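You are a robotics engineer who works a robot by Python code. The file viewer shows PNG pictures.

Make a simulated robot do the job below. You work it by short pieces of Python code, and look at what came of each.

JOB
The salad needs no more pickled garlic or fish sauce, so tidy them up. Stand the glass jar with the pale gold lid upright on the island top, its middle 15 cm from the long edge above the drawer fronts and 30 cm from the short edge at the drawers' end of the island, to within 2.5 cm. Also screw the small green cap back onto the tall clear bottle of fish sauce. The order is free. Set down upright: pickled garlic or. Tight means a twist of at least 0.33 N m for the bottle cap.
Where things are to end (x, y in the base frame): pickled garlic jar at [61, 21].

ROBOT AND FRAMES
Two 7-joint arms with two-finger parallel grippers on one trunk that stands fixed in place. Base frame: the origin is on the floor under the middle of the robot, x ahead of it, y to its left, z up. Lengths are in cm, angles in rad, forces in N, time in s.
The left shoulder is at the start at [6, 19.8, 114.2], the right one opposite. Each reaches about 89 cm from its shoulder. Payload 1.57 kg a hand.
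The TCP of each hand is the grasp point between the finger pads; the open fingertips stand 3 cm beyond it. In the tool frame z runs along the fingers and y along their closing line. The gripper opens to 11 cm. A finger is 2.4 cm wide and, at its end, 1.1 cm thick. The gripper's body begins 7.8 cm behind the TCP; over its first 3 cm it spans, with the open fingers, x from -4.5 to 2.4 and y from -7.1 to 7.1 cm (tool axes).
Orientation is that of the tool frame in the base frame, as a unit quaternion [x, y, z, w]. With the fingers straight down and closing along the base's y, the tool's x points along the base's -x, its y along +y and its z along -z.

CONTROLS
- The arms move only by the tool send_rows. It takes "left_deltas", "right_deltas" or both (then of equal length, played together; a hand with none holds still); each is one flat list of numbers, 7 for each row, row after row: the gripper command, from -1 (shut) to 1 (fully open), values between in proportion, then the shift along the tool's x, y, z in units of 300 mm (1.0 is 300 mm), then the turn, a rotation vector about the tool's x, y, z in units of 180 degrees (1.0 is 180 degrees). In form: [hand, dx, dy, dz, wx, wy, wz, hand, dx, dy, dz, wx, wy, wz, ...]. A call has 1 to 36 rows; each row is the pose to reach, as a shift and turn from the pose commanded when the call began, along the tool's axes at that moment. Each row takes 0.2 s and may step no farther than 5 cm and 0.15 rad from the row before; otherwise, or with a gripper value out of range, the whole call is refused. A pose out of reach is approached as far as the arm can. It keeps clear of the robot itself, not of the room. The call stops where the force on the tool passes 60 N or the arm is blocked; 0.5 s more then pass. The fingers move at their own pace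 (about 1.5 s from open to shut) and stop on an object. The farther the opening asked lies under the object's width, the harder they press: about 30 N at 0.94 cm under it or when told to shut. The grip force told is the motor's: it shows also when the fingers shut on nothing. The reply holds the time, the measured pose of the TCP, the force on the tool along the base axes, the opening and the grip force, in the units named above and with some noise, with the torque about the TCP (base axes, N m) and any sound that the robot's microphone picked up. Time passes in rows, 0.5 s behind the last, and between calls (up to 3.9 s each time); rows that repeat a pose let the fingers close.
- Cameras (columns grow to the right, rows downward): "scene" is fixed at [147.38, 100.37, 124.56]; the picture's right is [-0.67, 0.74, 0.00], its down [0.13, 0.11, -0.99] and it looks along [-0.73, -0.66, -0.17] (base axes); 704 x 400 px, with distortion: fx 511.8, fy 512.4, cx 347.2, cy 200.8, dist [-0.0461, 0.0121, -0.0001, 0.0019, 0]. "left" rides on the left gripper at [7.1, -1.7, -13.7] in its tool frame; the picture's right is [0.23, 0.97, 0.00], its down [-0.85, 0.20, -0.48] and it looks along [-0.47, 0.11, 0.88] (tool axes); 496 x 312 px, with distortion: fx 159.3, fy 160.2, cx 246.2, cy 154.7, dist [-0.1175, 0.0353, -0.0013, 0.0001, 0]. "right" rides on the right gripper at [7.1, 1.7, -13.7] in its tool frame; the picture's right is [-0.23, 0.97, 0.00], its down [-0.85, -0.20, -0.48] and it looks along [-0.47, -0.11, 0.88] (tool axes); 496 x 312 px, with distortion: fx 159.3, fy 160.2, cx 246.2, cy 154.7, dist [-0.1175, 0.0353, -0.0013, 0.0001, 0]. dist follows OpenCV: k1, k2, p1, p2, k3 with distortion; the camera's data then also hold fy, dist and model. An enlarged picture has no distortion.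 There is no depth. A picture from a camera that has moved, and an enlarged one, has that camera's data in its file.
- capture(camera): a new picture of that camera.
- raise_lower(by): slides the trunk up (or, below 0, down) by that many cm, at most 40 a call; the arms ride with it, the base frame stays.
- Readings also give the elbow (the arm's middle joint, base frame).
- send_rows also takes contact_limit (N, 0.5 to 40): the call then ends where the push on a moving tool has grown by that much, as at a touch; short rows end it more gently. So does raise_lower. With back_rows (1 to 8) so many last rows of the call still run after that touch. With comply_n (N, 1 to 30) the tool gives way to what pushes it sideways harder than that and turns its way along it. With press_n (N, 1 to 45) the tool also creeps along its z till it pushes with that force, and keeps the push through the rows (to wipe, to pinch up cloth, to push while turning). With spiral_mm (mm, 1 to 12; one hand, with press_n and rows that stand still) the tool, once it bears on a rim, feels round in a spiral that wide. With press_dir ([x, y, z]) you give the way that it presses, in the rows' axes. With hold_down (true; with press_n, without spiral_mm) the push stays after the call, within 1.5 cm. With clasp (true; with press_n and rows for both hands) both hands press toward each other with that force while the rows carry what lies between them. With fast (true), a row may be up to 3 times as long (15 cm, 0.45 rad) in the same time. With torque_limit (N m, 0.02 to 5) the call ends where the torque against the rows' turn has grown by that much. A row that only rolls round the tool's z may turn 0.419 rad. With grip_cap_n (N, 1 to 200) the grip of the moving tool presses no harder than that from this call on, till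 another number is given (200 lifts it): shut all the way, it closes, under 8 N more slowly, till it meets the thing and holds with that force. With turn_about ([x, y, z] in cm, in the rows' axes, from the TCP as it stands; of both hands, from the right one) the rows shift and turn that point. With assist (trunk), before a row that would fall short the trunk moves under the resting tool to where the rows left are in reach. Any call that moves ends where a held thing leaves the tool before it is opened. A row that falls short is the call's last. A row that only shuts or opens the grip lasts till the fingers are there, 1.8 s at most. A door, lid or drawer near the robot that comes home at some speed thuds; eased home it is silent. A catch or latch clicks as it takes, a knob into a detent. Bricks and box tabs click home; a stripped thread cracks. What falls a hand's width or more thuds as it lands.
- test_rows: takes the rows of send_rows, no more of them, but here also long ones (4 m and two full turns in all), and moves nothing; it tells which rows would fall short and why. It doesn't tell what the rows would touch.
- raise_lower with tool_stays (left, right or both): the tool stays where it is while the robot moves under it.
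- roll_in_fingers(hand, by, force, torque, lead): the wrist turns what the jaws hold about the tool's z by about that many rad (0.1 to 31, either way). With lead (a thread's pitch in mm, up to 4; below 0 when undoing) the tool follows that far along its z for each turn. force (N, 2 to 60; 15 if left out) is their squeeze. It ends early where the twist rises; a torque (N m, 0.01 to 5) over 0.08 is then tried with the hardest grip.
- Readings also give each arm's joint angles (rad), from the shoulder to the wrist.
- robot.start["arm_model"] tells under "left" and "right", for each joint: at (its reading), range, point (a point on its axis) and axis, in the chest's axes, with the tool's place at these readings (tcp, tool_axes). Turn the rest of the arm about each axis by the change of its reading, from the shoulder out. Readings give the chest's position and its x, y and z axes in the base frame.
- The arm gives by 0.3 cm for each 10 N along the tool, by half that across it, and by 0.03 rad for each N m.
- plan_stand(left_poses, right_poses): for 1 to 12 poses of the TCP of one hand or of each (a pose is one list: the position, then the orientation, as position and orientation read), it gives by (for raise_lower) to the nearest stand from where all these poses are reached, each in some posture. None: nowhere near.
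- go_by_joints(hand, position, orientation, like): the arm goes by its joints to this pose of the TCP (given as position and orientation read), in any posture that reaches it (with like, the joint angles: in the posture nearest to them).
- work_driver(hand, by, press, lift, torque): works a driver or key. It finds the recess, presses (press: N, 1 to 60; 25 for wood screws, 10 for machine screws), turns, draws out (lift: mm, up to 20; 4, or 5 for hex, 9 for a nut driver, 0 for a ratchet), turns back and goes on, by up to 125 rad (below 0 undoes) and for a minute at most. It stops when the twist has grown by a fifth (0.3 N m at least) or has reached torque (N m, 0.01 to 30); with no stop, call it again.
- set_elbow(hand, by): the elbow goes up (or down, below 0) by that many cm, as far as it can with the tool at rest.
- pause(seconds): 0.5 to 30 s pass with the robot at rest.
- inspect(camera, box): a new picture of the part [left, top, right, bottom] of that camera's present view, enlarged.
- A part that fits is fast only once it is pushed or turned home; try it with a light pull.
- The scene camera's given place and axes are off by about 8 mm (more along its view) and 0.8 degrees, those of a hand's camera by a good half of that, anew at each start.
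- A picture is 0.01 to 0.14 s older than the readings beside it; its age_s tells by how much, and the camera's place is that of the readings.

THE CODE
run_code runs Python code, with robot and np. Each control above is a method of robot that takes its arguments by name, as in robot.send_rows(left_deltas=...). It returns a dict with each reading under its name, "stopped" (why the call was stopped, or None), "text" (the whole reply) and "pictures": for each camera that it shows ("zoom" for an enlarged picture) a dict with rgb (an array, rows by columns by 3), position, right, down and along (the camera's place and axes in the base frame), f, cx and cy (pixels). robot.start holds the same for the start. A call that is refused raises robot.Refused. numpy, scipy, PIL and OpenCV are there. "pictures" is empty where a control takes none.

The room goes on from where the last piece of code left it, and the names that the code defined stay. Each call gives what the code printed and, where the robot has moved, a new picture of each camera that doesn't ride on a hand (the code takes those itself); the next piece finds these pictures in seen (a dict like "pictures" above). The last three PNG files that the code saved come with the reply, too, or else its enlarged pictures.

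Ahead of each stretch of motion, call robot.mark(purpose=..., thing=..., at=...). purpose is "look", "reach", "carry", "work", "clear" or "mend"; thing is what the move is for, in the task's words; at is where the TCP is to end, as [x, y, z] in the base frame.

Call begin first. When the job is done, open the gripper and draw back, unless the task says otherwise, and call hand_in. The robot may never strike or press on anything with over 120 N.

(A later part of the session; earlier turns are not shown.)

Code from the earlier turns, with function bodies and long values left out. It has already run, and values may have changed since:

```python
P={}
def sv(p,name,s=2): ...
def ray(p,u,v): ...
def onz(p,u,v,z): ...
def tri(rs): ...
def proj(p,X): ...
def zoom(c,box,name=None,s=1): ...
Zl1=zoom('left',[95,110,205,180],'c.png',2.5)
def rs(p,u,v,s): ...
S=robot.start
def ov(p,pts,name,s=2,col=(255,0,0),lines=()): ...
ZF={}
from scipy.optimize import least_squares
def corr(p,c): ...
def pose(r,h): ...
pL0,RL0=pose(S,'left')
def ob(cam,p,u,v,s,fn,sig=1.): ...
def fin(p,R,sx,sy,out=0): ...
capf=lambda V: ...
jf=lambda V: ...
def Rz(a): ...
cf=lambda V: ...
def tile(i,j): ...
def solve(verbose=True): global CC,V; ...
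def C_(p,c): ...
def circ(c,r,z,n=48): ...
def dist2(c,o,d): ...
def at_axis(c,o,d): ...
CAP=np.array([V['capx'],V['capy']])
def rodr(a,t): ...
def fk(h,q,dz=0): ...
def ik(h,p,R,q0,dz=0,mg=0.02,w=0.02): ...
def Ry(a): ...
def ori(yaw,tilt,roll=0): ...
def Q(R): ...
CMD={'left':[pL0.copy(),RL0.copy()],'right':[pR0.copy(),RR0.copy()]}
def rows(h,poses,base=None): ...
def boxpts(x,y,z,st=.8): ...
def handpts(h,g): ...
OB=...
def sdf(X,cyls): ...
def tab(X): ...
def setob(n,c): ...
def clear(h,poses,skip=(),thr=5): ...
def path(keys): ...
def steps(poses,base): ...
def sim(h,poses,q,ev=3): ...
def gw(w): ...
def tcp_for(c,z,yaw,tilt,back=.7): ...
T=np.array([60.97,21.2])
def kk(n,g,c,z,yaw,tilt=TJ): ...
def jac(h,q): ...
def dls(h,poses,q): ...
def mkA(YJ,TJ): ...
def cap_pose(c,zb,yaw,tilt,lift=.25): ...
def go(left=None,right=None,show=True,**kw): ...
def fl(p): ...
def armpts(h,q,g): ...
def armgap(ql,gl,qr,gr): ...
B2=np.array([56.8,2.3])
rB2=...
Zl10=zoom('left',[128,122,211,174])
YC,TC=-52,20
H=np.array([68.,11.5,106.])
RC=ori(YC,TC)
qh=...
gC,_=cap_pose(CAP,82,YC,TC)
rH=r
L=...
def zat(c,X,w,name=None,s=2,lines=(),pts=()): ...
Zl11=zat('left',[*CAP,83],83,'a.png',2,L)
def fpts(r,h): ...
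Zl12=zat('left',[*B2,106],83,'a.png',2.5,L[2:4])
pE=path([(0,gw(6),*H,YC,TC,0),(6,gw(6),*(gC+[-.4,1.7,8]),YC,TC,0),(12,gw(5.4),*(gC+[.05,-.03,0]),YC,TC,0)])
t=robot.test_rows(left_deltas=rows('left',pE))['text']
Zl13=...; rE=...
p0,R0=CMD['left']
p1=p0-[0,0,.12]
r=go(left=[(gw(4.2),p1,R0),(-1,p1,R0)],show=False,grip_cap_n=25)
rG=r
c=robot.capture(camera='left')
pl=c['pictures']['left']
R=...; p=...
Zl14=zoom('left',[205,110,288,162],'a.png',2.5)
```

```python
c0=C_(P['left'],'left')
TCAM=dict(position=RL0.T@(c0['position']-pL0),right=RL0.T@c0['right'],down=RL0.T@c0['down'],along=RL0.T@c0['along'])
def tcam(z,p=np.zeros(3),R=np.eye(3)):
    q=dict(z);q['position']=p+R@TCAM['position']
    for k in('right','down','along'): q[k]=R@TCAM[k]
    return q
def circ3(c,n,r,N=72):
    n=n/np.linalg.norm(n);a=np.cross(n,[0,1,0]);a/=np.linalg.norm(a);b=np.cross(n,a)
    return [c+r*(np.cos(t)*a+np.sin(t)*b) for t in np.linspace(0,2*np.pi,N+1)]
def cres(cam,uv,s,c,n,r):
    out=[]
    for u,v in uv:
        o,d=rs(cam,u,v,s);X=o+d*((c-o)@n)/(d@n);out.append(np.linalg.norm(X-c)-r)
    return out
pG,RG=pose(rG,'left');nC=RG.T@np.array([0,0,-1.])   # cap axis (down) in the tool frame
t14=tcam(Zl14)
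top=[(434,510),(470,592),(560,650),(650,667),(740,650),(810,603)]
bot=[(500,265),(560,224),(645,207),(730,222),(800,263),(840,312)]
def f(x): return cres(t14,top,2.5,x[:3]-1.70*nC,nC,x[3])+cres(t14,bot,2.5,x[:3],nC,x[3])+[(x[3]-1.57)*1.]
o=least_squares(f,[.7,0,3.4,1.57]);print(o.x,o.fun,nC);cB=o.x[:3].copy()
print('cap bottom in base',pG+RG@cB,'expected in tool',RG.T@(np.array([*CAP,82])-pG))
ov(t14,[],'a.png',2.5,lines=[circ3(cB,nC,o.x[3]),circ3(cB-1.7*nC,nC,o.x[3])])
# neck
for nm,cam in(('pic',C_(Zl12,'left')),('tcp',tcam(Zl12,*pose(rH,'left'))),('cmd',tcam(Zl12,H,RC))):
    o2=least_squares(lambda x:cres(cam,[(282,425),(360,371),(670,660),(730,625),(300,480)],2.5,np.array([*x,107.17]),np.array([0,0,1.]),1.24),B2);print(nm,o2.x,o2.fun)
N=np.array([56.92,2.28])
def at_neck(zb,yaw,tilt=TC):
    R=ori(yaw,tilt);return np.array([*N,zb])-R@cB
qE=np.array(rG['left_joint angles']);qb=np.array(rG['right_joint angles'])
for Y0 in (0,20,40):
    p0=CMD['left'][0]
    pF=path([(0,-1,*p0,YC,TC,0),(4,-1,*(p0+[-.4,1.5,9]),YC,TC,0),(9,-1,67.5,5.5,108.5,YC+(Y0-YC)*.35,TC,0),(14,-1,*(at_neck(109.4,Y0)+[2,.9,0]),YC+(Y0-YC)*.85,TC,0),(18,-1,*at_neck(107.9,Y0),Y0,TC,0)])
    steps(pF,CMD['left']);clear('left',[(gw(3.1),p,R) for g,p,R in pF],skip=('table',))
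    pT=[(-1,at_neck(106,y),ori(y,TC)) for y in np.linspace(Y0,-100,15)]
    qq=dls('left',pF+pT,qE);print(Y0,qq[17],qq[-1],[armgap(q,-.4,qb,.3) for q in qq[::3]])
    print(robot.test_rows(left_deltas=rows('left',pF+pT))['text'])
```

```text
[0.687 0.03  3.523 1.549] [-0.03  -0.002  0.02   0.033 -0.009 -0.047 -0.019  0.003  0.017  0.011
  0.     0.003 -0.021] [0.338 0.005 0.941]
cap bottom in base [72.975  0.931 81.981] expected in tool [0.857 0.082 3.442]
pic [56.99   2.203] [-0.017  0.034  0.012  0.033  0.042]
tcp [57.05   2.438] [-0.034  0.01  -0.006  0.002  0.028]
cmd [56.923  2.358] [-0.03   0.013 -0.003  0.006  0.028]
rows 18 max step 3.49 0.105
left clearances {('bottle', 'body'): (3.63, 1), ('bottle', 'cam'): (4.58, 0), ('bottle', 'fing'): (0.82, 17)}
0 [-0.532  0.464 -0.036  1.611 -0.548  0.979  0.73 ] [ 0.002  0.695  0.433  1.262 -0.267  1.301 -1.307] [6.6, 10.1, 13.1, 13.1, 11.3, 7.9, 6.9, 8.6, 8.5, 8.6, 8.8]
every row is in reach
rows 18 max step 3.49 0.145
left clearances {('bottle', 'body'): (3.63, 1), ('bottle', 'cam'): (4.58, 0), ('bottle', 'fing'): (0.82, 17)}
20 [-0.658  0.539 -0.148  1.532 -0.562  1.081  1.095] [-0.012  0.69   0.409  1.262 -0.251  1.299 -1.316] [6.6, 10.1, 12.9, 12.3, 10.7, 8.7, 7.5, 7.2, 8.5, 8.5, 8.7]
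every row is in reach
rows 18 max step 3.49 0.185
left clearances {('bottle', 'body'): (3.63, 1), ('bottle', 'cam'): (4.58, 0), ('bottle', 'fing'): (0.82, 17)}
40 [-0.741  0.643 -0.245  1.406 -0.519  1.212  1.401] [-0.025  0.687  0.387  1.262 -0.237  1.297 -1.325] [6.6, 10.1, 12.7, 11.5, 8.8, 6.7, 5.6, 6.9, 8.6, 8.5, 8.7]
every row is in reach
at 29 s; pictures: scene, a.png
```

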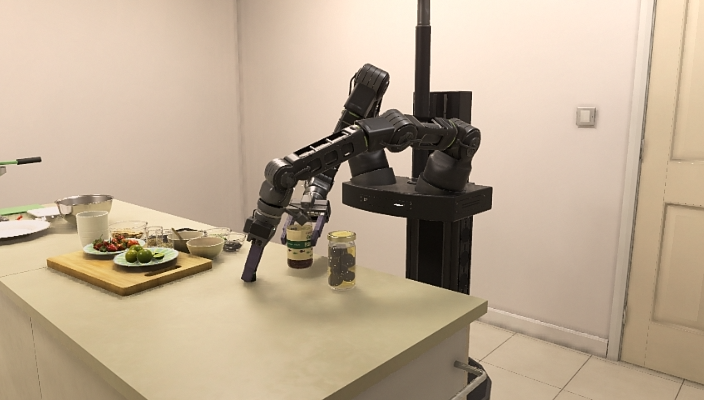

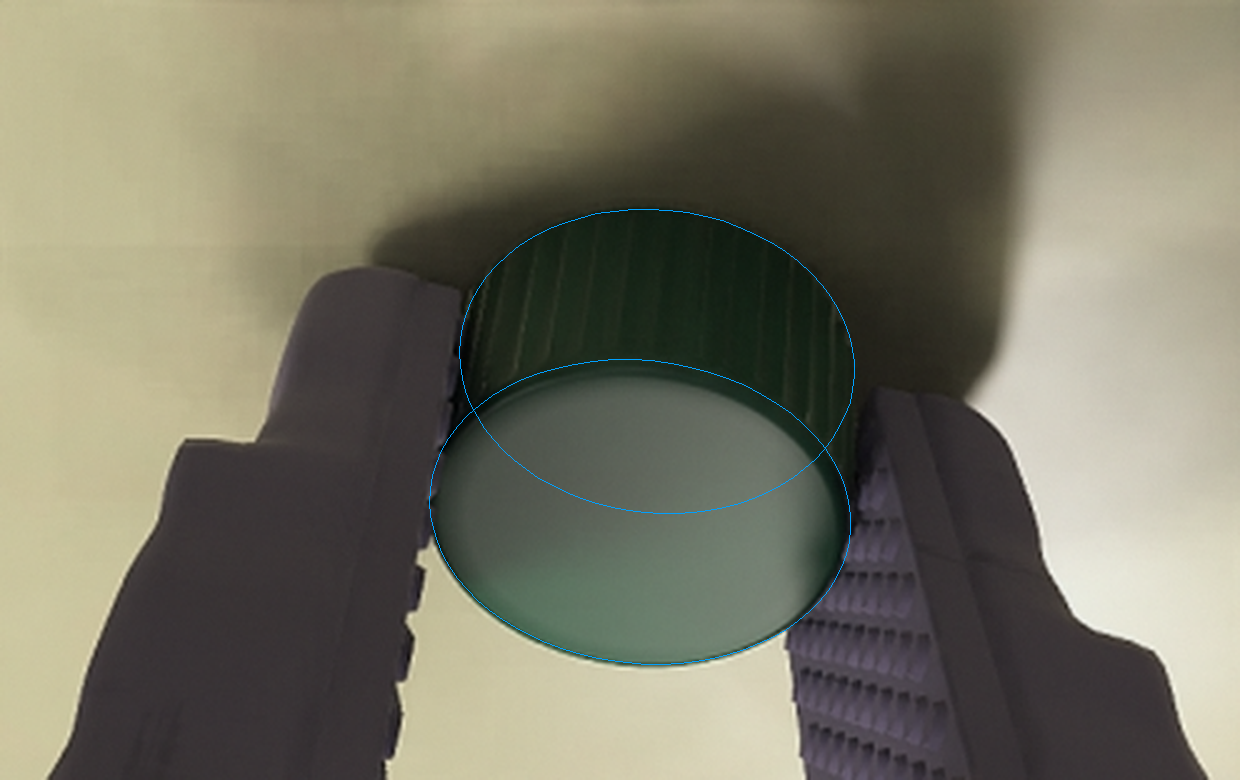

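```python
Y0=30;N=np.array([56.93,2.35]);p0=CMD['left'][0]
pF=path([(0,-1,*p0,YC,TC,0),(4,-1,*(p0+[-.2,1.4,8]),YC,TC,0),(10,-1,67.5,5.5,108.5,YC+(Y0-YC)*.35,TC,0),(16,-1,*(at_neck(109.4,Y0)+[2,.9,0]),YC+(Y0-YC)*.86,TC,0),(21,-1,*at_neck(107.7,Y0),Y0,TC,0)])
steps(pF,CMD['left']);clear('left',[(gw(3.1),p,R) for g,p,R in pF],skip=('table',))
print([round(float(sdf(np.array(circ3(p+R@cB,R@nC,1.6)),OB['bottle']).min()),1) for g,p,R in pF])
robot.mark(purpose='carry',thing='small green cap',at=fl(at_neck(106,Y0)))
r=go(left=pF);rF=r
p,R=pose(r,'left')
L=[circ(N,1.24,107.17),circ(N,1.61,105.3),circ3(p+R@cB,R@nC,1.55),circ3(p+R@(cB-1.7*nC),R@nC,1.55)]
Zl15=zoom('left',[205,98,288,150]);ov(tcam(Zl15,p,R),[],'a.png',2.5,lines=L);sv(Zl15,'b.png',2.5)
Zs15=zat('scene',[*N,107.5],60,'c.png',2,L)
```

```text
rows 21 max step 3.16 0.144
left clearances {('bottle', 'body'): (3.66, 0), ('bottle', 'cam'): (4.58, 0), ('bottle', 'fing'): (0.62, 20)}
[11.1, 11.0, 10.9, 10.9, 10.6, 10.1, 9.3, 8.4, 7.6, 7.1, 6.2, 5.2, 3.5, 2.1, 1.8, 2.0, 1.8, 1.5, 1.0, 0.5, 0.3]
left err [ 0.13  -0.055  0.044] [ 0.003  0.002 -0.005]
clock: 33.7
left_position: [56.59, 1.99, 111.29]
left_orientation: [-0.252, 0.952, 0.046, 0.167]
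left_force: [0.1, 0.7, -0.1]
left_moment: [0.0, -0.01, -0.03]
left_grip_width: 3.02
left_finger_force: 22.7
left_joint angles: [-0.693, 0.59, -0.175, 1.473, -0.559, 1.152, 1.262]
left_elbow: [21.77, 16.23, 140.45]
right_position: [56.42, 1.74, 90.67]
right_orientation: [-0.221, 0.828, 0.133, 0.498]
right_force: [-0.9, 0.7, 3.9]
right_moment: [0.05, -0.07, 0.0]
right_grip_width: 7.0
right_finger_force: 17.9
right_joint angles: [-1.033, 1.171, -0.822, 2.206, -0.255, -0.998, 0.531]
right_elbow: [23.17, -0.71, 131.33]
left joints allow a turn about the tool's z of: [4.538, -2.094]
trunk travel left (down, up): [-59.0, 0.0]
chest position: [0.1, 0.0, 114.14]
chest axes: [[1.0, 0.0, -0.0016], [0.0, 1.0, -0.0003], [0.0016, 0.0003, 1.0]]
stopped: None
None (312, 496, 3) 932.1 246.0 337.6
None (397, 704, 3) 5955.4 925.3 533.5
at 34 s; pictures: scene, a.png, b.png, c.png
```

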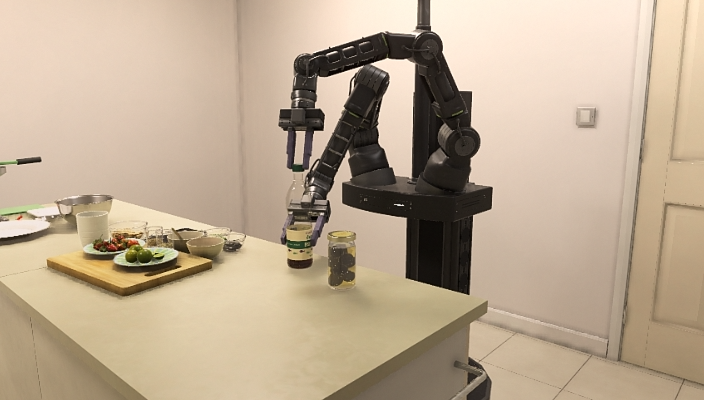

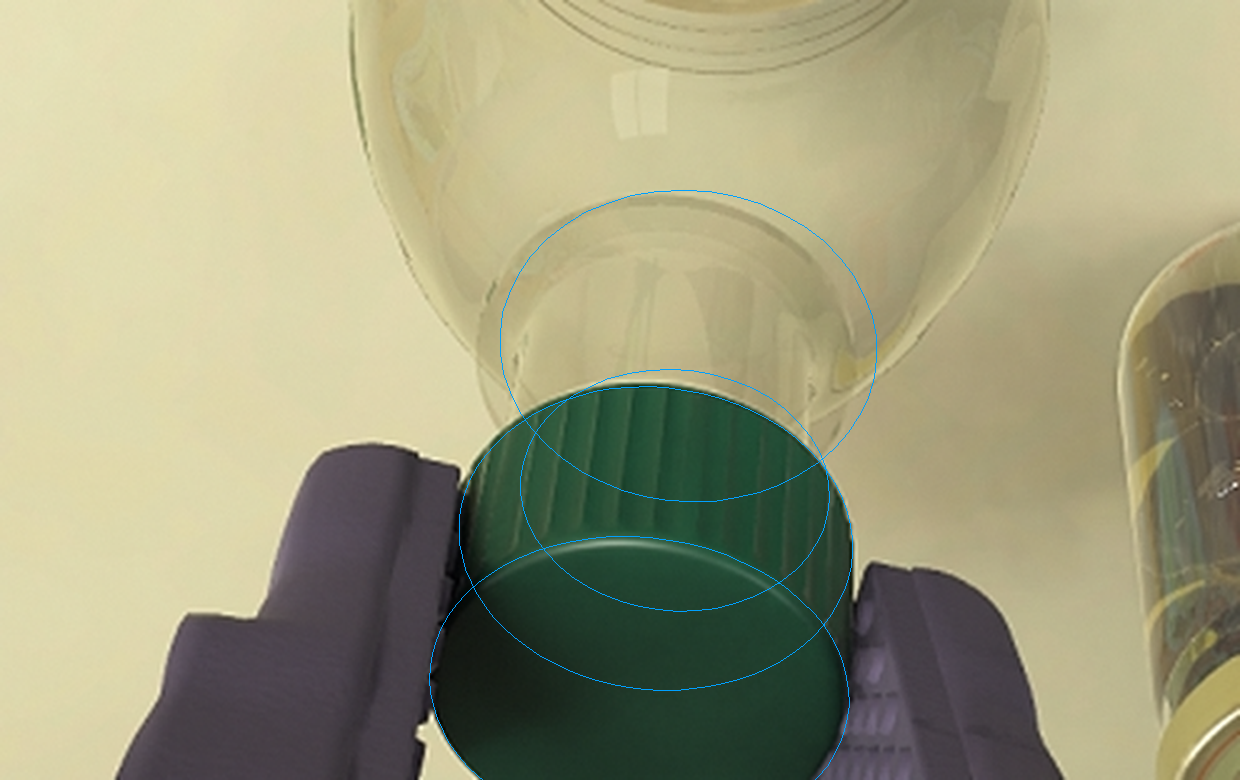

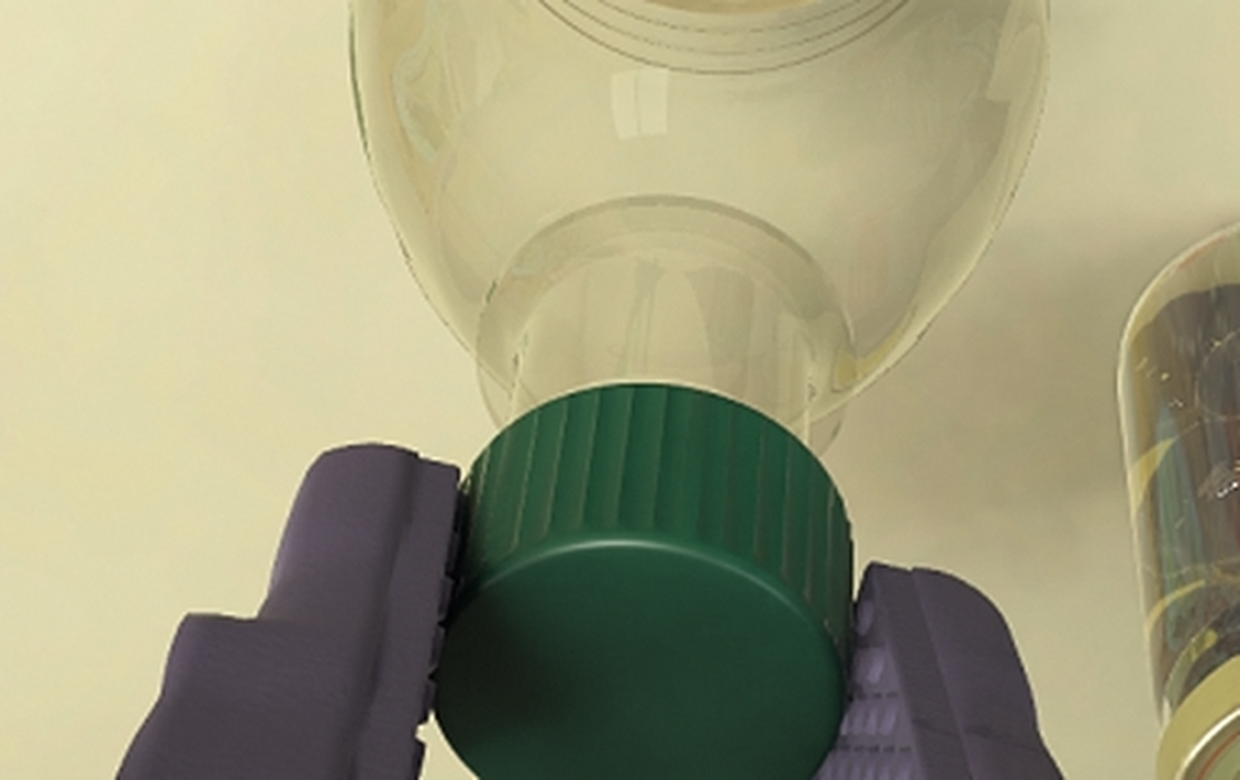

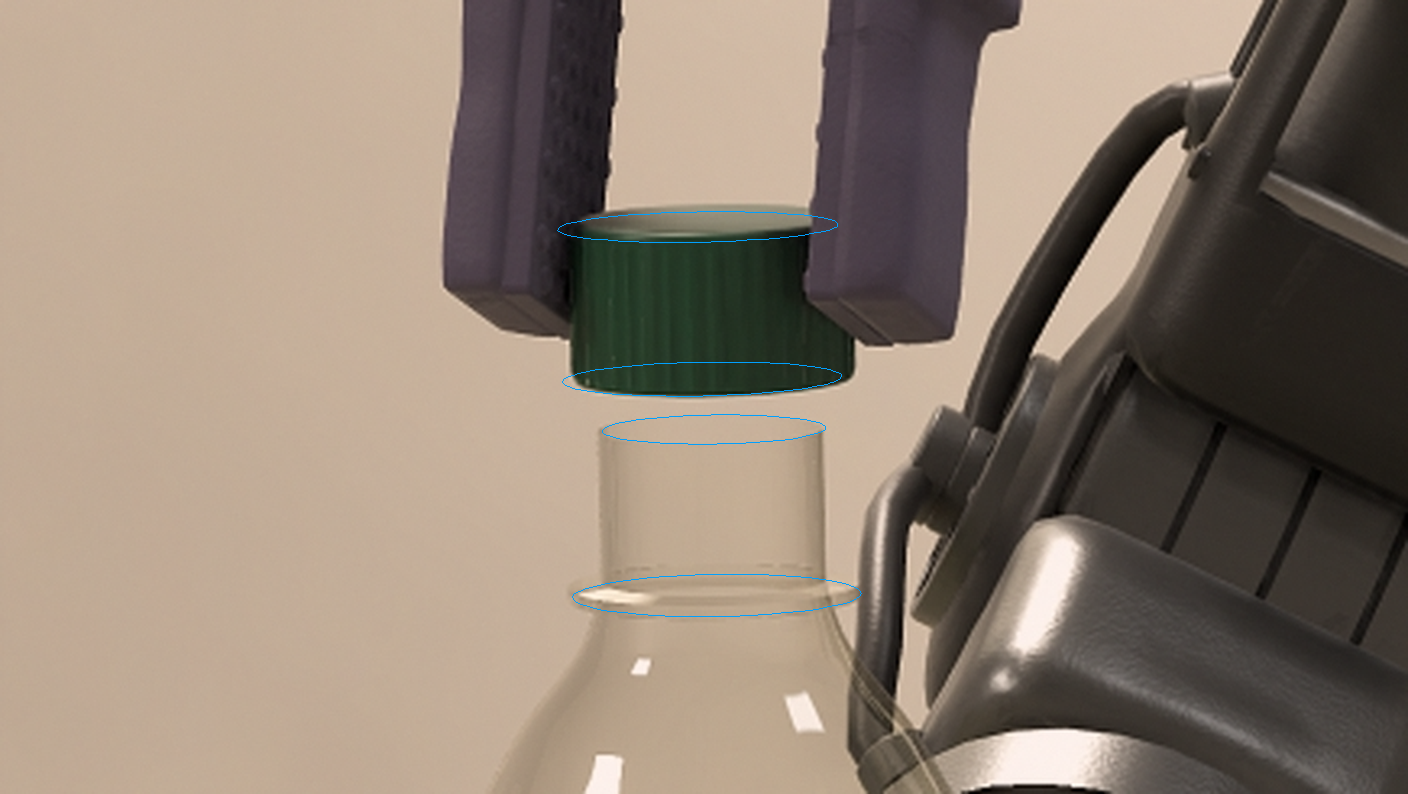

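```python
p,R=pose(rF,'left');cam=tcam(Zl15,p,R);cb=p+R@cB
ring=[(476,350),(520,252),(580,211),(660,194),(750,212),(820,268),(853,350),(838,430),(495,420)]
for dz in (2.35,2.45):
    o2=least_squares(lambda x:cres(cam,ring,2.5,np.array([x[0],x[1],cb[2]-dz]),np.array([0,0,1.]),x[2]),[*N,1.6]);print(dz,o2.x,o2.fun,'neck - cap',o2.x[:2]-cb[:2])
print('cap axis',R@nC)
s15=C_(Zs15,'scene')
print(at_axis(N,*rs(s15,570,378,2)),at_axis(N,*rs(s15,856,373,2)),at_axis(N,*rs(s15,598,432,2)),at_axis(N,*rs(s15,823,428,2)),at_axis(N,*rs(s15,567,594,2)),at_axis(N,*rs(s15,860,591,2)))
```

```text
2.35 [57.07   2.23   1.626] [-0.004 -0.026 -0.005  0.02   0.026 -0.012 -0.028  0.014  0.014] neck - cap [ 0.017 -0.071]
2.45 [57.128  2.277  1.636] [-0.004 -0.026 -0.005  0.02   0.026 -0.012 -0.028  0.014  0.014] neck - cap [ 0.075 -0.025]
cap axis [-0.001  0.009 -1.   ]
(-1.59, 107.78) (1.58, 107.79) (-1.29, 107.17) (1.21, 107.18) (-1.68, 105.35) (1.59, 105.34)
at 34 s; pictures: none, as the robot has not moved
```

```python
p0,R0=CMD['left'];off=np.array([.05,-.03,0])
r=go(left=[(-1,p0+off-[0,0,d],R0) for d in (.3,.6,.9,1.15,1.4,1.6,1.8,2.0,2.2,2.4)],contact_limit=4);rS=r
def look(r,tag=True):
    global Zl,Zs
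    p,R=pose(r,'left')
    Zl=zoom('left',[205,103,288,155]);ov(tcam(Zl),[],'a.png',2,lines=[circ3(cB,nC,1.55),circ3(cB-1.7*nC,nC,1.55)] if tag else [])
    Zs=zat('scene',[*N,107.5],60,'c.png',2,[circ(N,1.61,105.3)])
look(r);p,R=pose(r,'left');print('cap bottom',p+R@cB)
```

```text
clock: 35.9
left_position: [56.59, 1.89, 109.65]
left_orientation: [-0.252, 0.952, 0.043, 0.167]
left_force: [1.3, 0.1, -0.8]
left_moment: [-0.03, -0.05, 0.01]
left_grip_width: 3.02
left_finger_force: 23.6
left_joint angles: [-0.688, 0.593, -0.18, 1.511, -0.565, 1.101, 1.279]
left_elbow: [21.84, 16.42, 140.55]
right_position: [56.4, 1.74, 90.67]
right_orientation: [-0.222, 0.827, 0.132, 0.499]
right_force: [-0.6, 1.7, 0.0]
right_moment: [-0.01, -0.15, -0.03]
right_grip_width: 7.0
right_finger_force: 17.8
right_joint angles: [-1.035, 1.169, -0.822, 2.208, -0.251, -0.997, 0.529]
right_elbow: [22.99, -0.95, 131.26]
left joints allow a turn about the tool's z of: [4.538, -2.094]
trunk travel left (down, up): [-58.9, 0.1]
chest position: [0.12, 0.0, 114.13]
chest axes: [[1.0, 0.0, -0.0018], [0.0, 1.0, -0.0003], [0.0018, 0.0003, 1.0]]
stopped in row 9 (left hand): the force on the tool changed by as much as was asked; the commanded pose now lies on the row's line, as far along as the tool got
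stopped: stopped in row 9 (left hand): the force on the tool changed by as much as was asked; the commanded pose now lies on the row's line, as far along as the tool got
None (312, 496, 3) 933.7 246.4 308.4
None (397, 704, 3) 5955.4 925.3 533.5
cap bottom [ 57.058   2.181 106.103]
at 36 s; pictures: scene, a.png, c.png
```

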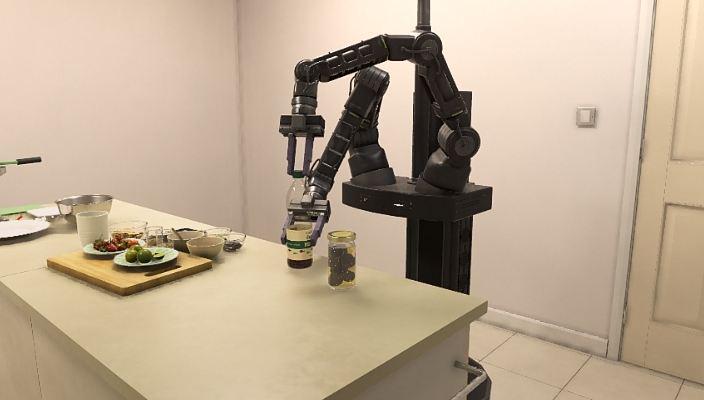

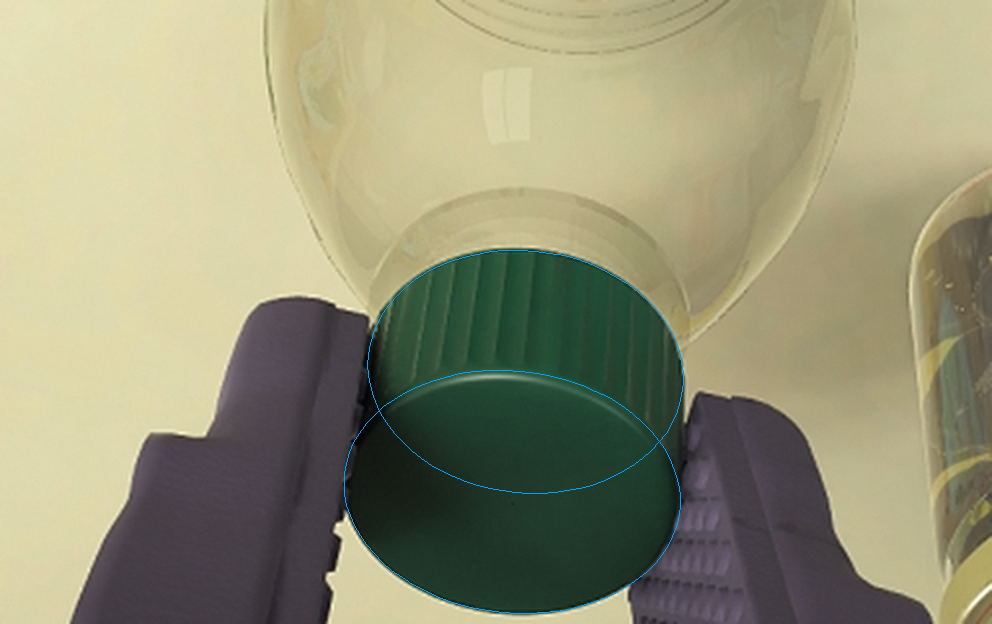

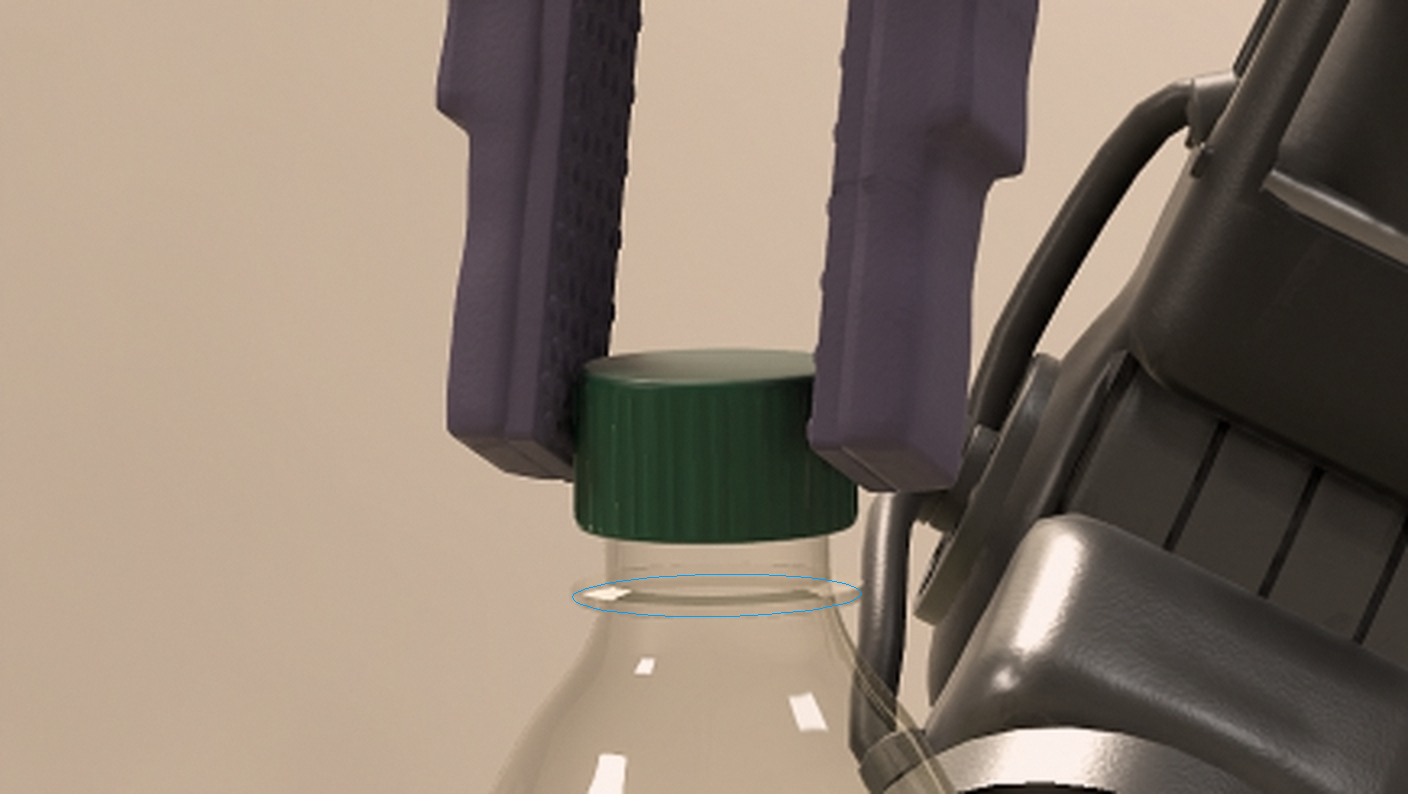

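```python
p,R=pose(rS,'left');CMD['left']=[p.copy(),ori(Y0,TC)]
n=(R.T@np.array([0,0,-1.])+CMD['left'][1].T@np.array([0,0,-1.]))/2;n/=np.linalg.norm(n)
piv=cB-.8*nC;print(n,nC,piv)
angs=np.radians(np.r_[3,9,np.linspace(17,121,14),127,130])
c=p+CMD['left'][1]@piv
pT=[(-1,c-Rz(-a)@CMD['left'][1]@piv,Rz(-a)@CMD['left'][1]) for a in angs]
t=robot.test_rows(left_deltas=rows('left',pT))['text'];print(t)
if 'every row' in t:
    robot.mark(purpose='work',thing='small green cap',at=fl(pT[-1][1]))
    d=[]
    for a in angs: d+=[-1.,0,0,0]+list(map(float,a*n/np.pi))
    r=robot.send_rows(left_deltas=d,turn_about=list(map(float,piv)),press_n=5,press_dir=list(map(float,n)),torque_limit=.45);rT=r;print(r['text'])
    p,R=pose(r,'left');print('cap bottom',p+R@cB,'axis',R@nC,'want',pT[-1][1])
    look(r)
```

```text
[0.341 0.001 0.94 ] [0.338 0.005 0.941] [0.417 0.026 2.77 ]
every row is in reach
clock: 40.0
left_position: [57.06, 2.97, 109.46]
left_orientation: [0.753, 0.635, -0.134, 0.113]
left_force: [0.8, -2.4, 5.2]
left_moment: [-0.07, 0.02, 0.04]
left_grip_width: 3.02
left_finger_force: 22.9
left_joint angles: [-0.012, 0.682, 0.412, 1.272, -0.25, 1.292, -1.309]
left_elbow: [27.91, 25.8, 135.18]
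right_position: [56.4, 1.79, 90.69]
right_orientation: [-0.224, 0.829, 0.129, 0.496]
right_force: [-0.8, 1.3, 0.4]
right_moment: [-0.25, 0.09, 0.0]
right_grip_width: 7.0
right_finger_force: 17.3
right_joint angles: [-1.04, 1.166, -0.824, 2.206, -0.257, -0.981, 0.531]
right_elbow: [22.95, -0.56, 131.42]
left joints allow a turn about the tool's z of: [1.92, -4.712]
trunk travel left (down, up): [-58.9, 0.1]
chest position: [0.11, 0.04, 114.14]
chest axes: [[1.0, 0.0, -0.0016], [0.0, 1.0, -0.0006], [0.0016, 0.0006, 1.0]]
cap bottom [ 56.993   2.403 105.916] axis [ 0.003 -0.009 -1.   ] want [ 57.13    2.742 109.65 ]
None (312, 496, 3) 933.7 246.4 308.4
None (397, 704, 3) 5955.4 925.3 533.5
at 40 s; pictures: scene, a.png, c.png
```

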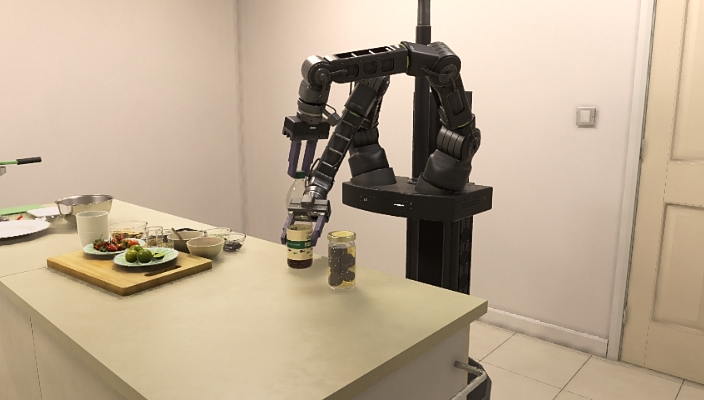

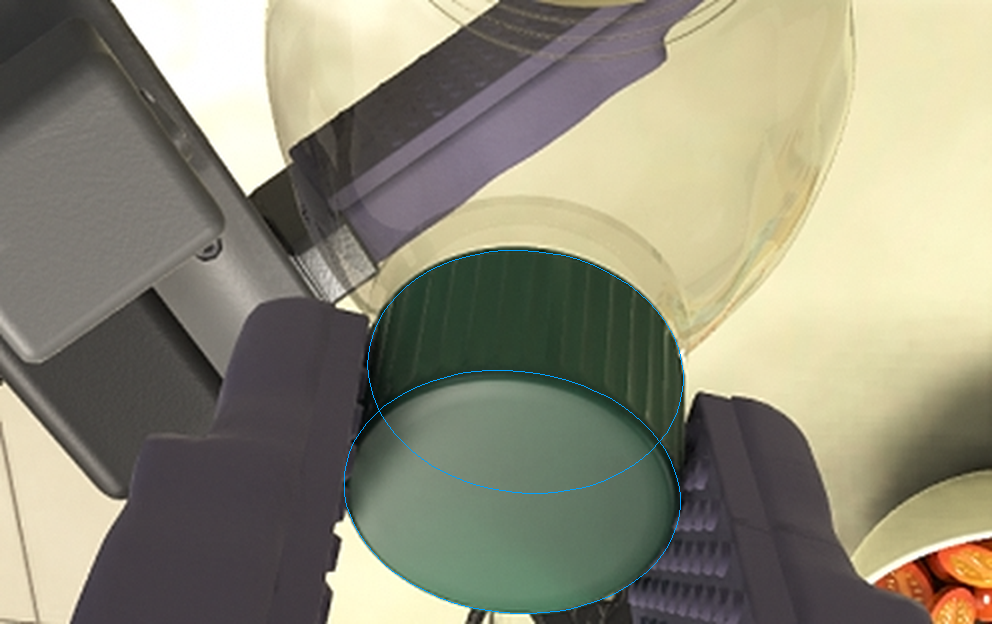

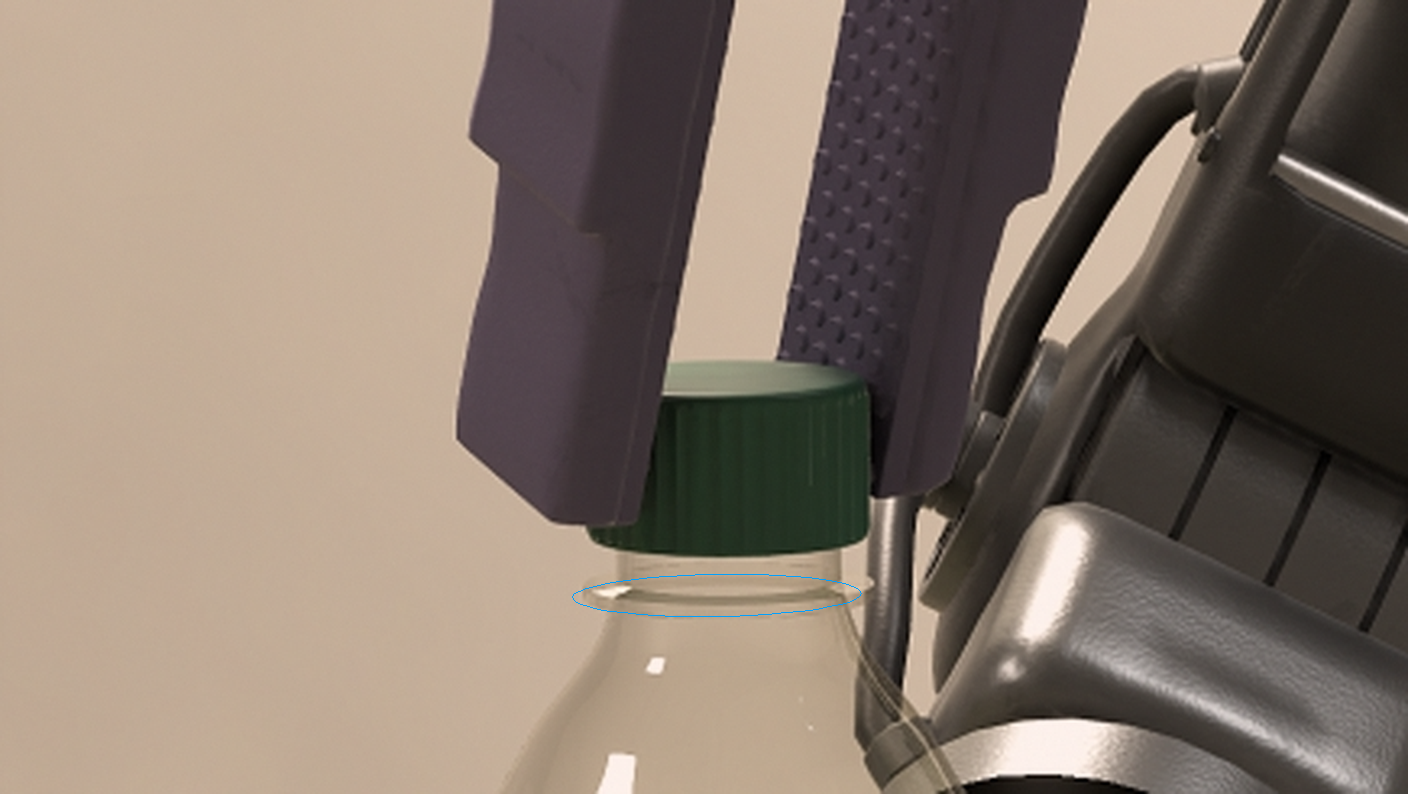

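```python
CMD['left']=[np.array([57.05,2.87,109.33]),pT[-1][2].copy()]
AX=np.array([57.0,2.27,109.1]);p0=CMD['left'][0];go_=gw(5)
qT=np.array(rT['left_joint angles'])
def mkW(yend):
    W=[(go_,p0,CMD['left'][1])]
    for f,y in ((.25,-98),(.58,-93),(.85,-86.5),(1,-78.7)): W.append((go_,p0+(AX-p0)*f,ori(y,TC*(1-f))))
    ys=np.r_[np.linspace(-64,yend-18,10),yend-6,yend]
    return W+[(go_,AX,ori(y,0)) for y in ys]
for yend in (125,130,135,140):
    W=mkW(yend);qq=dls('left',W,qT);print(yend,qq[-1],robot.test_rows(left_deltas=rows('left',W))['text'])
steps(W,CMD['left']);print([armgap(q,go_,qb,.3) for q in qq]);clear('left',W)
```

```text
125 [-0.687  0.776 -0.454  1.196 -0.018  1.342  2.521] left hand would fall short: row 14, 15, 16, 17 (row 14: joint 6 at its end (1 is at the shoulder); short by 0.3 cm and 2.356 rad; another posture of the arm reaches the last pose; with assist the robot looks for a place from which the rows are in reach)
130 [-0.697  0.779 -0.472  1.196 -0.005  1.342  2.601] left hand would fall short: row 14, 15, 16, 17 (row 14: joint 6 at its end (1 is at the shoulder); short by 0.1 cm and 2.321 rad; another posture of the arm reaches the last pose; with assist the robot looks for a place from which the rows are in reach)
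135 [-0.707  0.783 -0.489  1.196  0.007  1.342  2.68 ] left hand would fall short: row 14, 15, 16, 17 (row 14: joint 6 at its end (1 is at the shoulder); short by 0.1 cm and 2.234 rad; another posture of the arm reaches the last pose; with assist the robot looks for a place from which the rows are in reach)
140 [-0.717  0.787 -0.507  1.196  0.02   1.342  2.76 ] left hand would fall short: row 13, 14, 15, 16, 17 (row 13: joint 6 at its end (1 is at the shoulder); short by 0.2 cm and 2.513 rad; another posture of the arm reaches the last pose; with assist the robot looks for a place from which the rows are in reach)
rows 17 max step 0.21 0.361
[8.6, 8.5, 8.4, 8.3, 8.1, 8.0, 7.9, 8.0, 8.3, 8.9, 8.4, 7.9, 7.3, 6.6, 5.9, 5.5, 5.3]
left clearances {('bottle', 'fing'): (0.6, 2)}
at 40 s; pictures: scene
```

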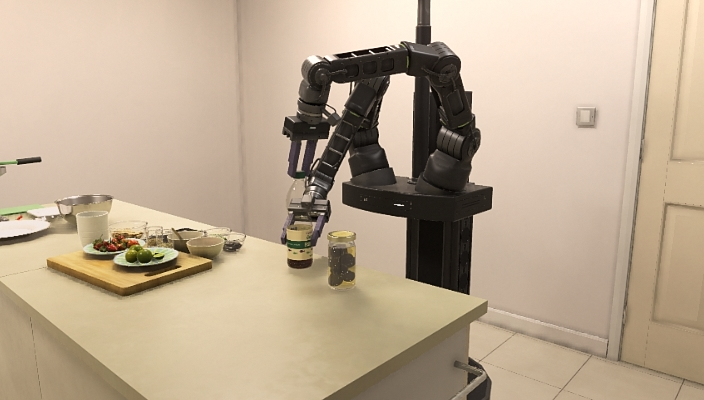

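```python
W=[(go_,p0,CMD['left'][1])]
for f,y in ((.2,-98),(.52,-93),(.82,-87),(1,-80)): W.append((go_,p0+(AX-p0)*f,ori(y,TC*(1-f))))
steps(W,CMD['left']);t=robot.test_rows(left_deltas=rows('left',W))['text'];print(t)
def ringfit(r,Z,pts,s,z,rad):
    p,R=pose(r,'left');cam=tcam(Z,p,R)
    o=least_squares(lambda x:cres(cam,pts,s,x,np.array([0,0,1.]),rad)+[(x[2]-z)*.3],[*N,z]);print('centre',o.x,'in tool',R.T@(o.x-p),o.fun);return o.x
if 'every row' in t:
    robot.mark(purpose='work',thing='small green cap',at=fl(AX))
    r=go(left=W);rW=r
    p,R=pose(r,'left');zc=p[2]-105.97;ez=np.array([0,0,1.])
    Zl=zoom('left',[185,100,305,175]);ov(tcam(Zl),[],'a.png',2.5,lines=[circ3(ez*zc,ez,1.55),circ3(ez*(zc-1.7),ez,1.55)])
    Zs=zat('scene',[*N,107.5],60,'c.png',2,[circ(N,1.61,105.3)],fpts(r,'left'))
```

```text
rows 5 max step 0.21 0.148
every row is in reach
left err [-0.09  0.03 -0.08] [ 0.01  -0.003  0.004]
clock: 42.5
left_position: [56.91, 2.3, 109.02]
left_orientation: [0.641, 0.767, 0.005, -0.002]
left_force: [0.1, 0.6, 0.4]
left_moment: [-0.01, 0.01, 0.01]
left_grip_width: 5.04
left_finger_force: 0.0
left_joint angles: [-0.297, 0.735, 0.223, 1.21, -0.475, 1.401, -0.791]
left_elbow: [27.93, 19.72, 135.99]
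right_position: [56.4, 1.74, 90.68]
right_orientation: [-0.222, 0.828, 0.133, 0.497]
right_force: [-0.3, 0.0, -0.7]
right_moment: [-0.05, 0.04, 0.01]
right_grip_width: 7.0
right_finger_force: 17.9
right_joint angles: [-1.035, 1.166, -0.822, 2.208, -0.257, -0.991, 0.532]
right_elbow: [23.2, -0.6, 131.51]
left joints allow a turn about the tool's z of: [2.094, -4.189]
trunk travel left (down, up): [-58.9, 0.1]
chest position: [0.15, 0.0, 114.13]
chest axes: [[1.0, 0.0001, -0.002], [-0.0001, 1.0, -0.0002], [0.002, 0.0002, 1.0]]
stopped: None
None (312, 496, 3) 639.1 252.9 226.5
None (397, 704, 3) 5955.4 925.3 533.5
at 43 s; pictures: scene, a.png, c.png
```

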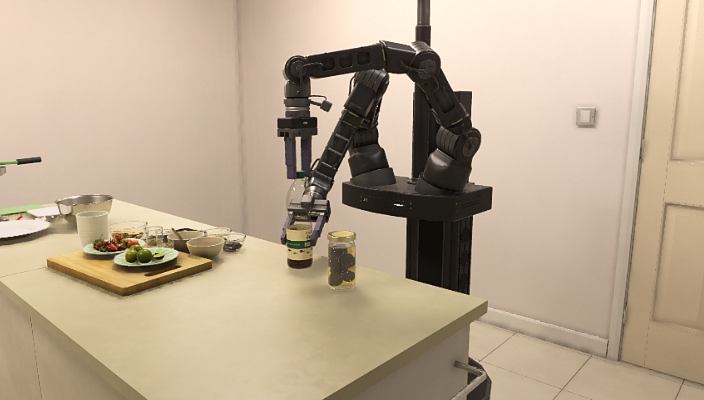

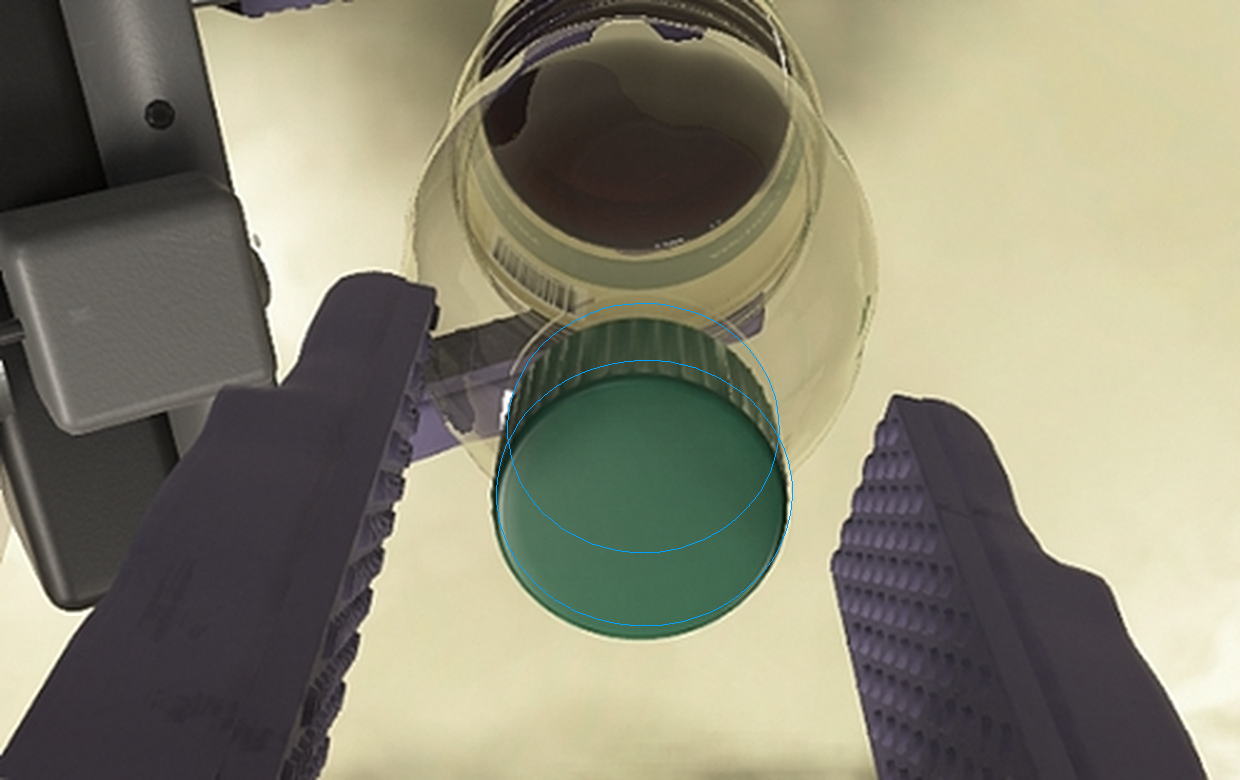

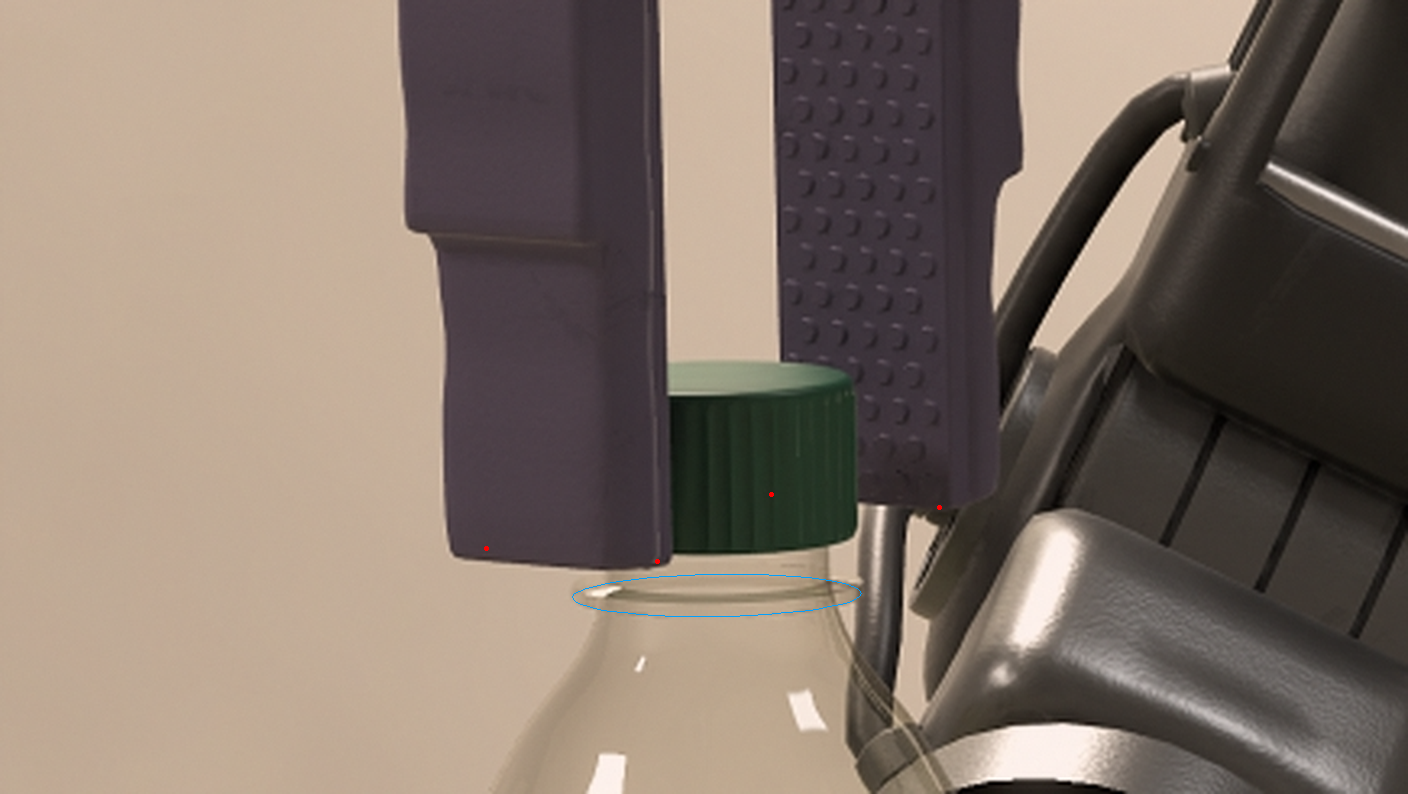

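```python
t14b=tcam(Zl);ez=np.array([0,0,1.])
o=least_squares(lambda x:cres(t14b,[(494,505),(530,592),(640,639),(745,600),(789,505)],2.5,x-1.7*ez,ez,1.55)+cres(t14b,[(640,318),(560,344),(720,341)],2.5,x,ez,1.55)+[(x[2]-3.04)*1],[0,0,3]);print(o.x,o.fun)
p,R=pose(rW,'left');dl=R@np.array([o.x[0],o.x[1],0]);print(dl)
sh=dl+[0,0,.15];shT=CMD['left'][1].T@sh
A=-np.r_[.2,np.linspace(.57,3.45,9),3.68,3.75]
d=[]
for i,a in enumerate(A): d+=[float(gw(5-.6*(i>7)))]+list(map(float,shT*min(1,(i+1)/3)/30))+[0,0,float(a/np.pi)]
t=robot.test_rows(left_deltas=d)['text'];print(t)
if 'every row' in t:
    r=robot.send_rows(left_deltas=d);rW2=r;print(r['text'])
    CMD['left']=[CMD['left'][0]+sh,CMD['left'][1]@Rz(A[-1])]
    p,R=pose(r,'left');zc=p[2]-105.97
    Zl=zoom('left',[185,100,305,175]);ov(tcam(Zl),[],'a.png',2.5,lines=[circ3(ez*zc,ez,1.55),circ3(ez*(zc-1.7),ez,1.55)])
    Zs=zat('scene',[*N,107.5],60,'c.png',2,[circ(N,1.61,105.3)],fpts(r,'left'))
```

```text
[-0.166  0.015  3.044] [ 0.007 -0.011 -0.001 -0.01  -0.002 -0.003 -0.013 -0.002  0.004]
[ 0.044 -0.161 -0.002]
every row is in reach
clock: 46.0
left_position: [56.99, 2.21, 109.1]
left_orientation: [0.923, -0.384, -0.002, -0.003]
left_force: [1.0, -0.3, -0.5]
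left_moment: [-0.01, -0.01, 0.02]
left_grip_width: 4.44
left_finger_force: 0.0
left_joint angles: [-0.726, 0.785, -0.504, 1.19, 0.012, 1.353, 2.683]
left_elbow: [24.99, 12.83, 137.38]
right_position: [56.41, 1.73, 90.68]
right_orientation: [-0.221, 0.828, 0.132, 0.497]
right_force: [0.1, -0.8, -0.7]
right_moment: [0.02, 0.08, -0.03]
right_grip_width: 7.0
right_finger_force: 16.9
right_joint angles: [-1.035, 1.168, -0.822, 2.208, -0.257, -0.993, 0.532]
right_elbow: [23.22, -0.87, 131.86]
left joints allow a turn about the tool's z of: [5.934, -0.349]
trunk travel left (down, up): [-58.9, 0.1]
chest position: [0.14, 0.0, 114.13]
chest axes: [[1.0, 0.0, -0.0019], [0.0, 1.0, -0.0002], [0.0019, 0.0002, 1.0]]
None (312, 496, 3) 639.1 252.9 226.5
None (397, 704, 3) 5955.4 925.3 533.5
at 46 s; pictures: scene, a.png, c.png
```

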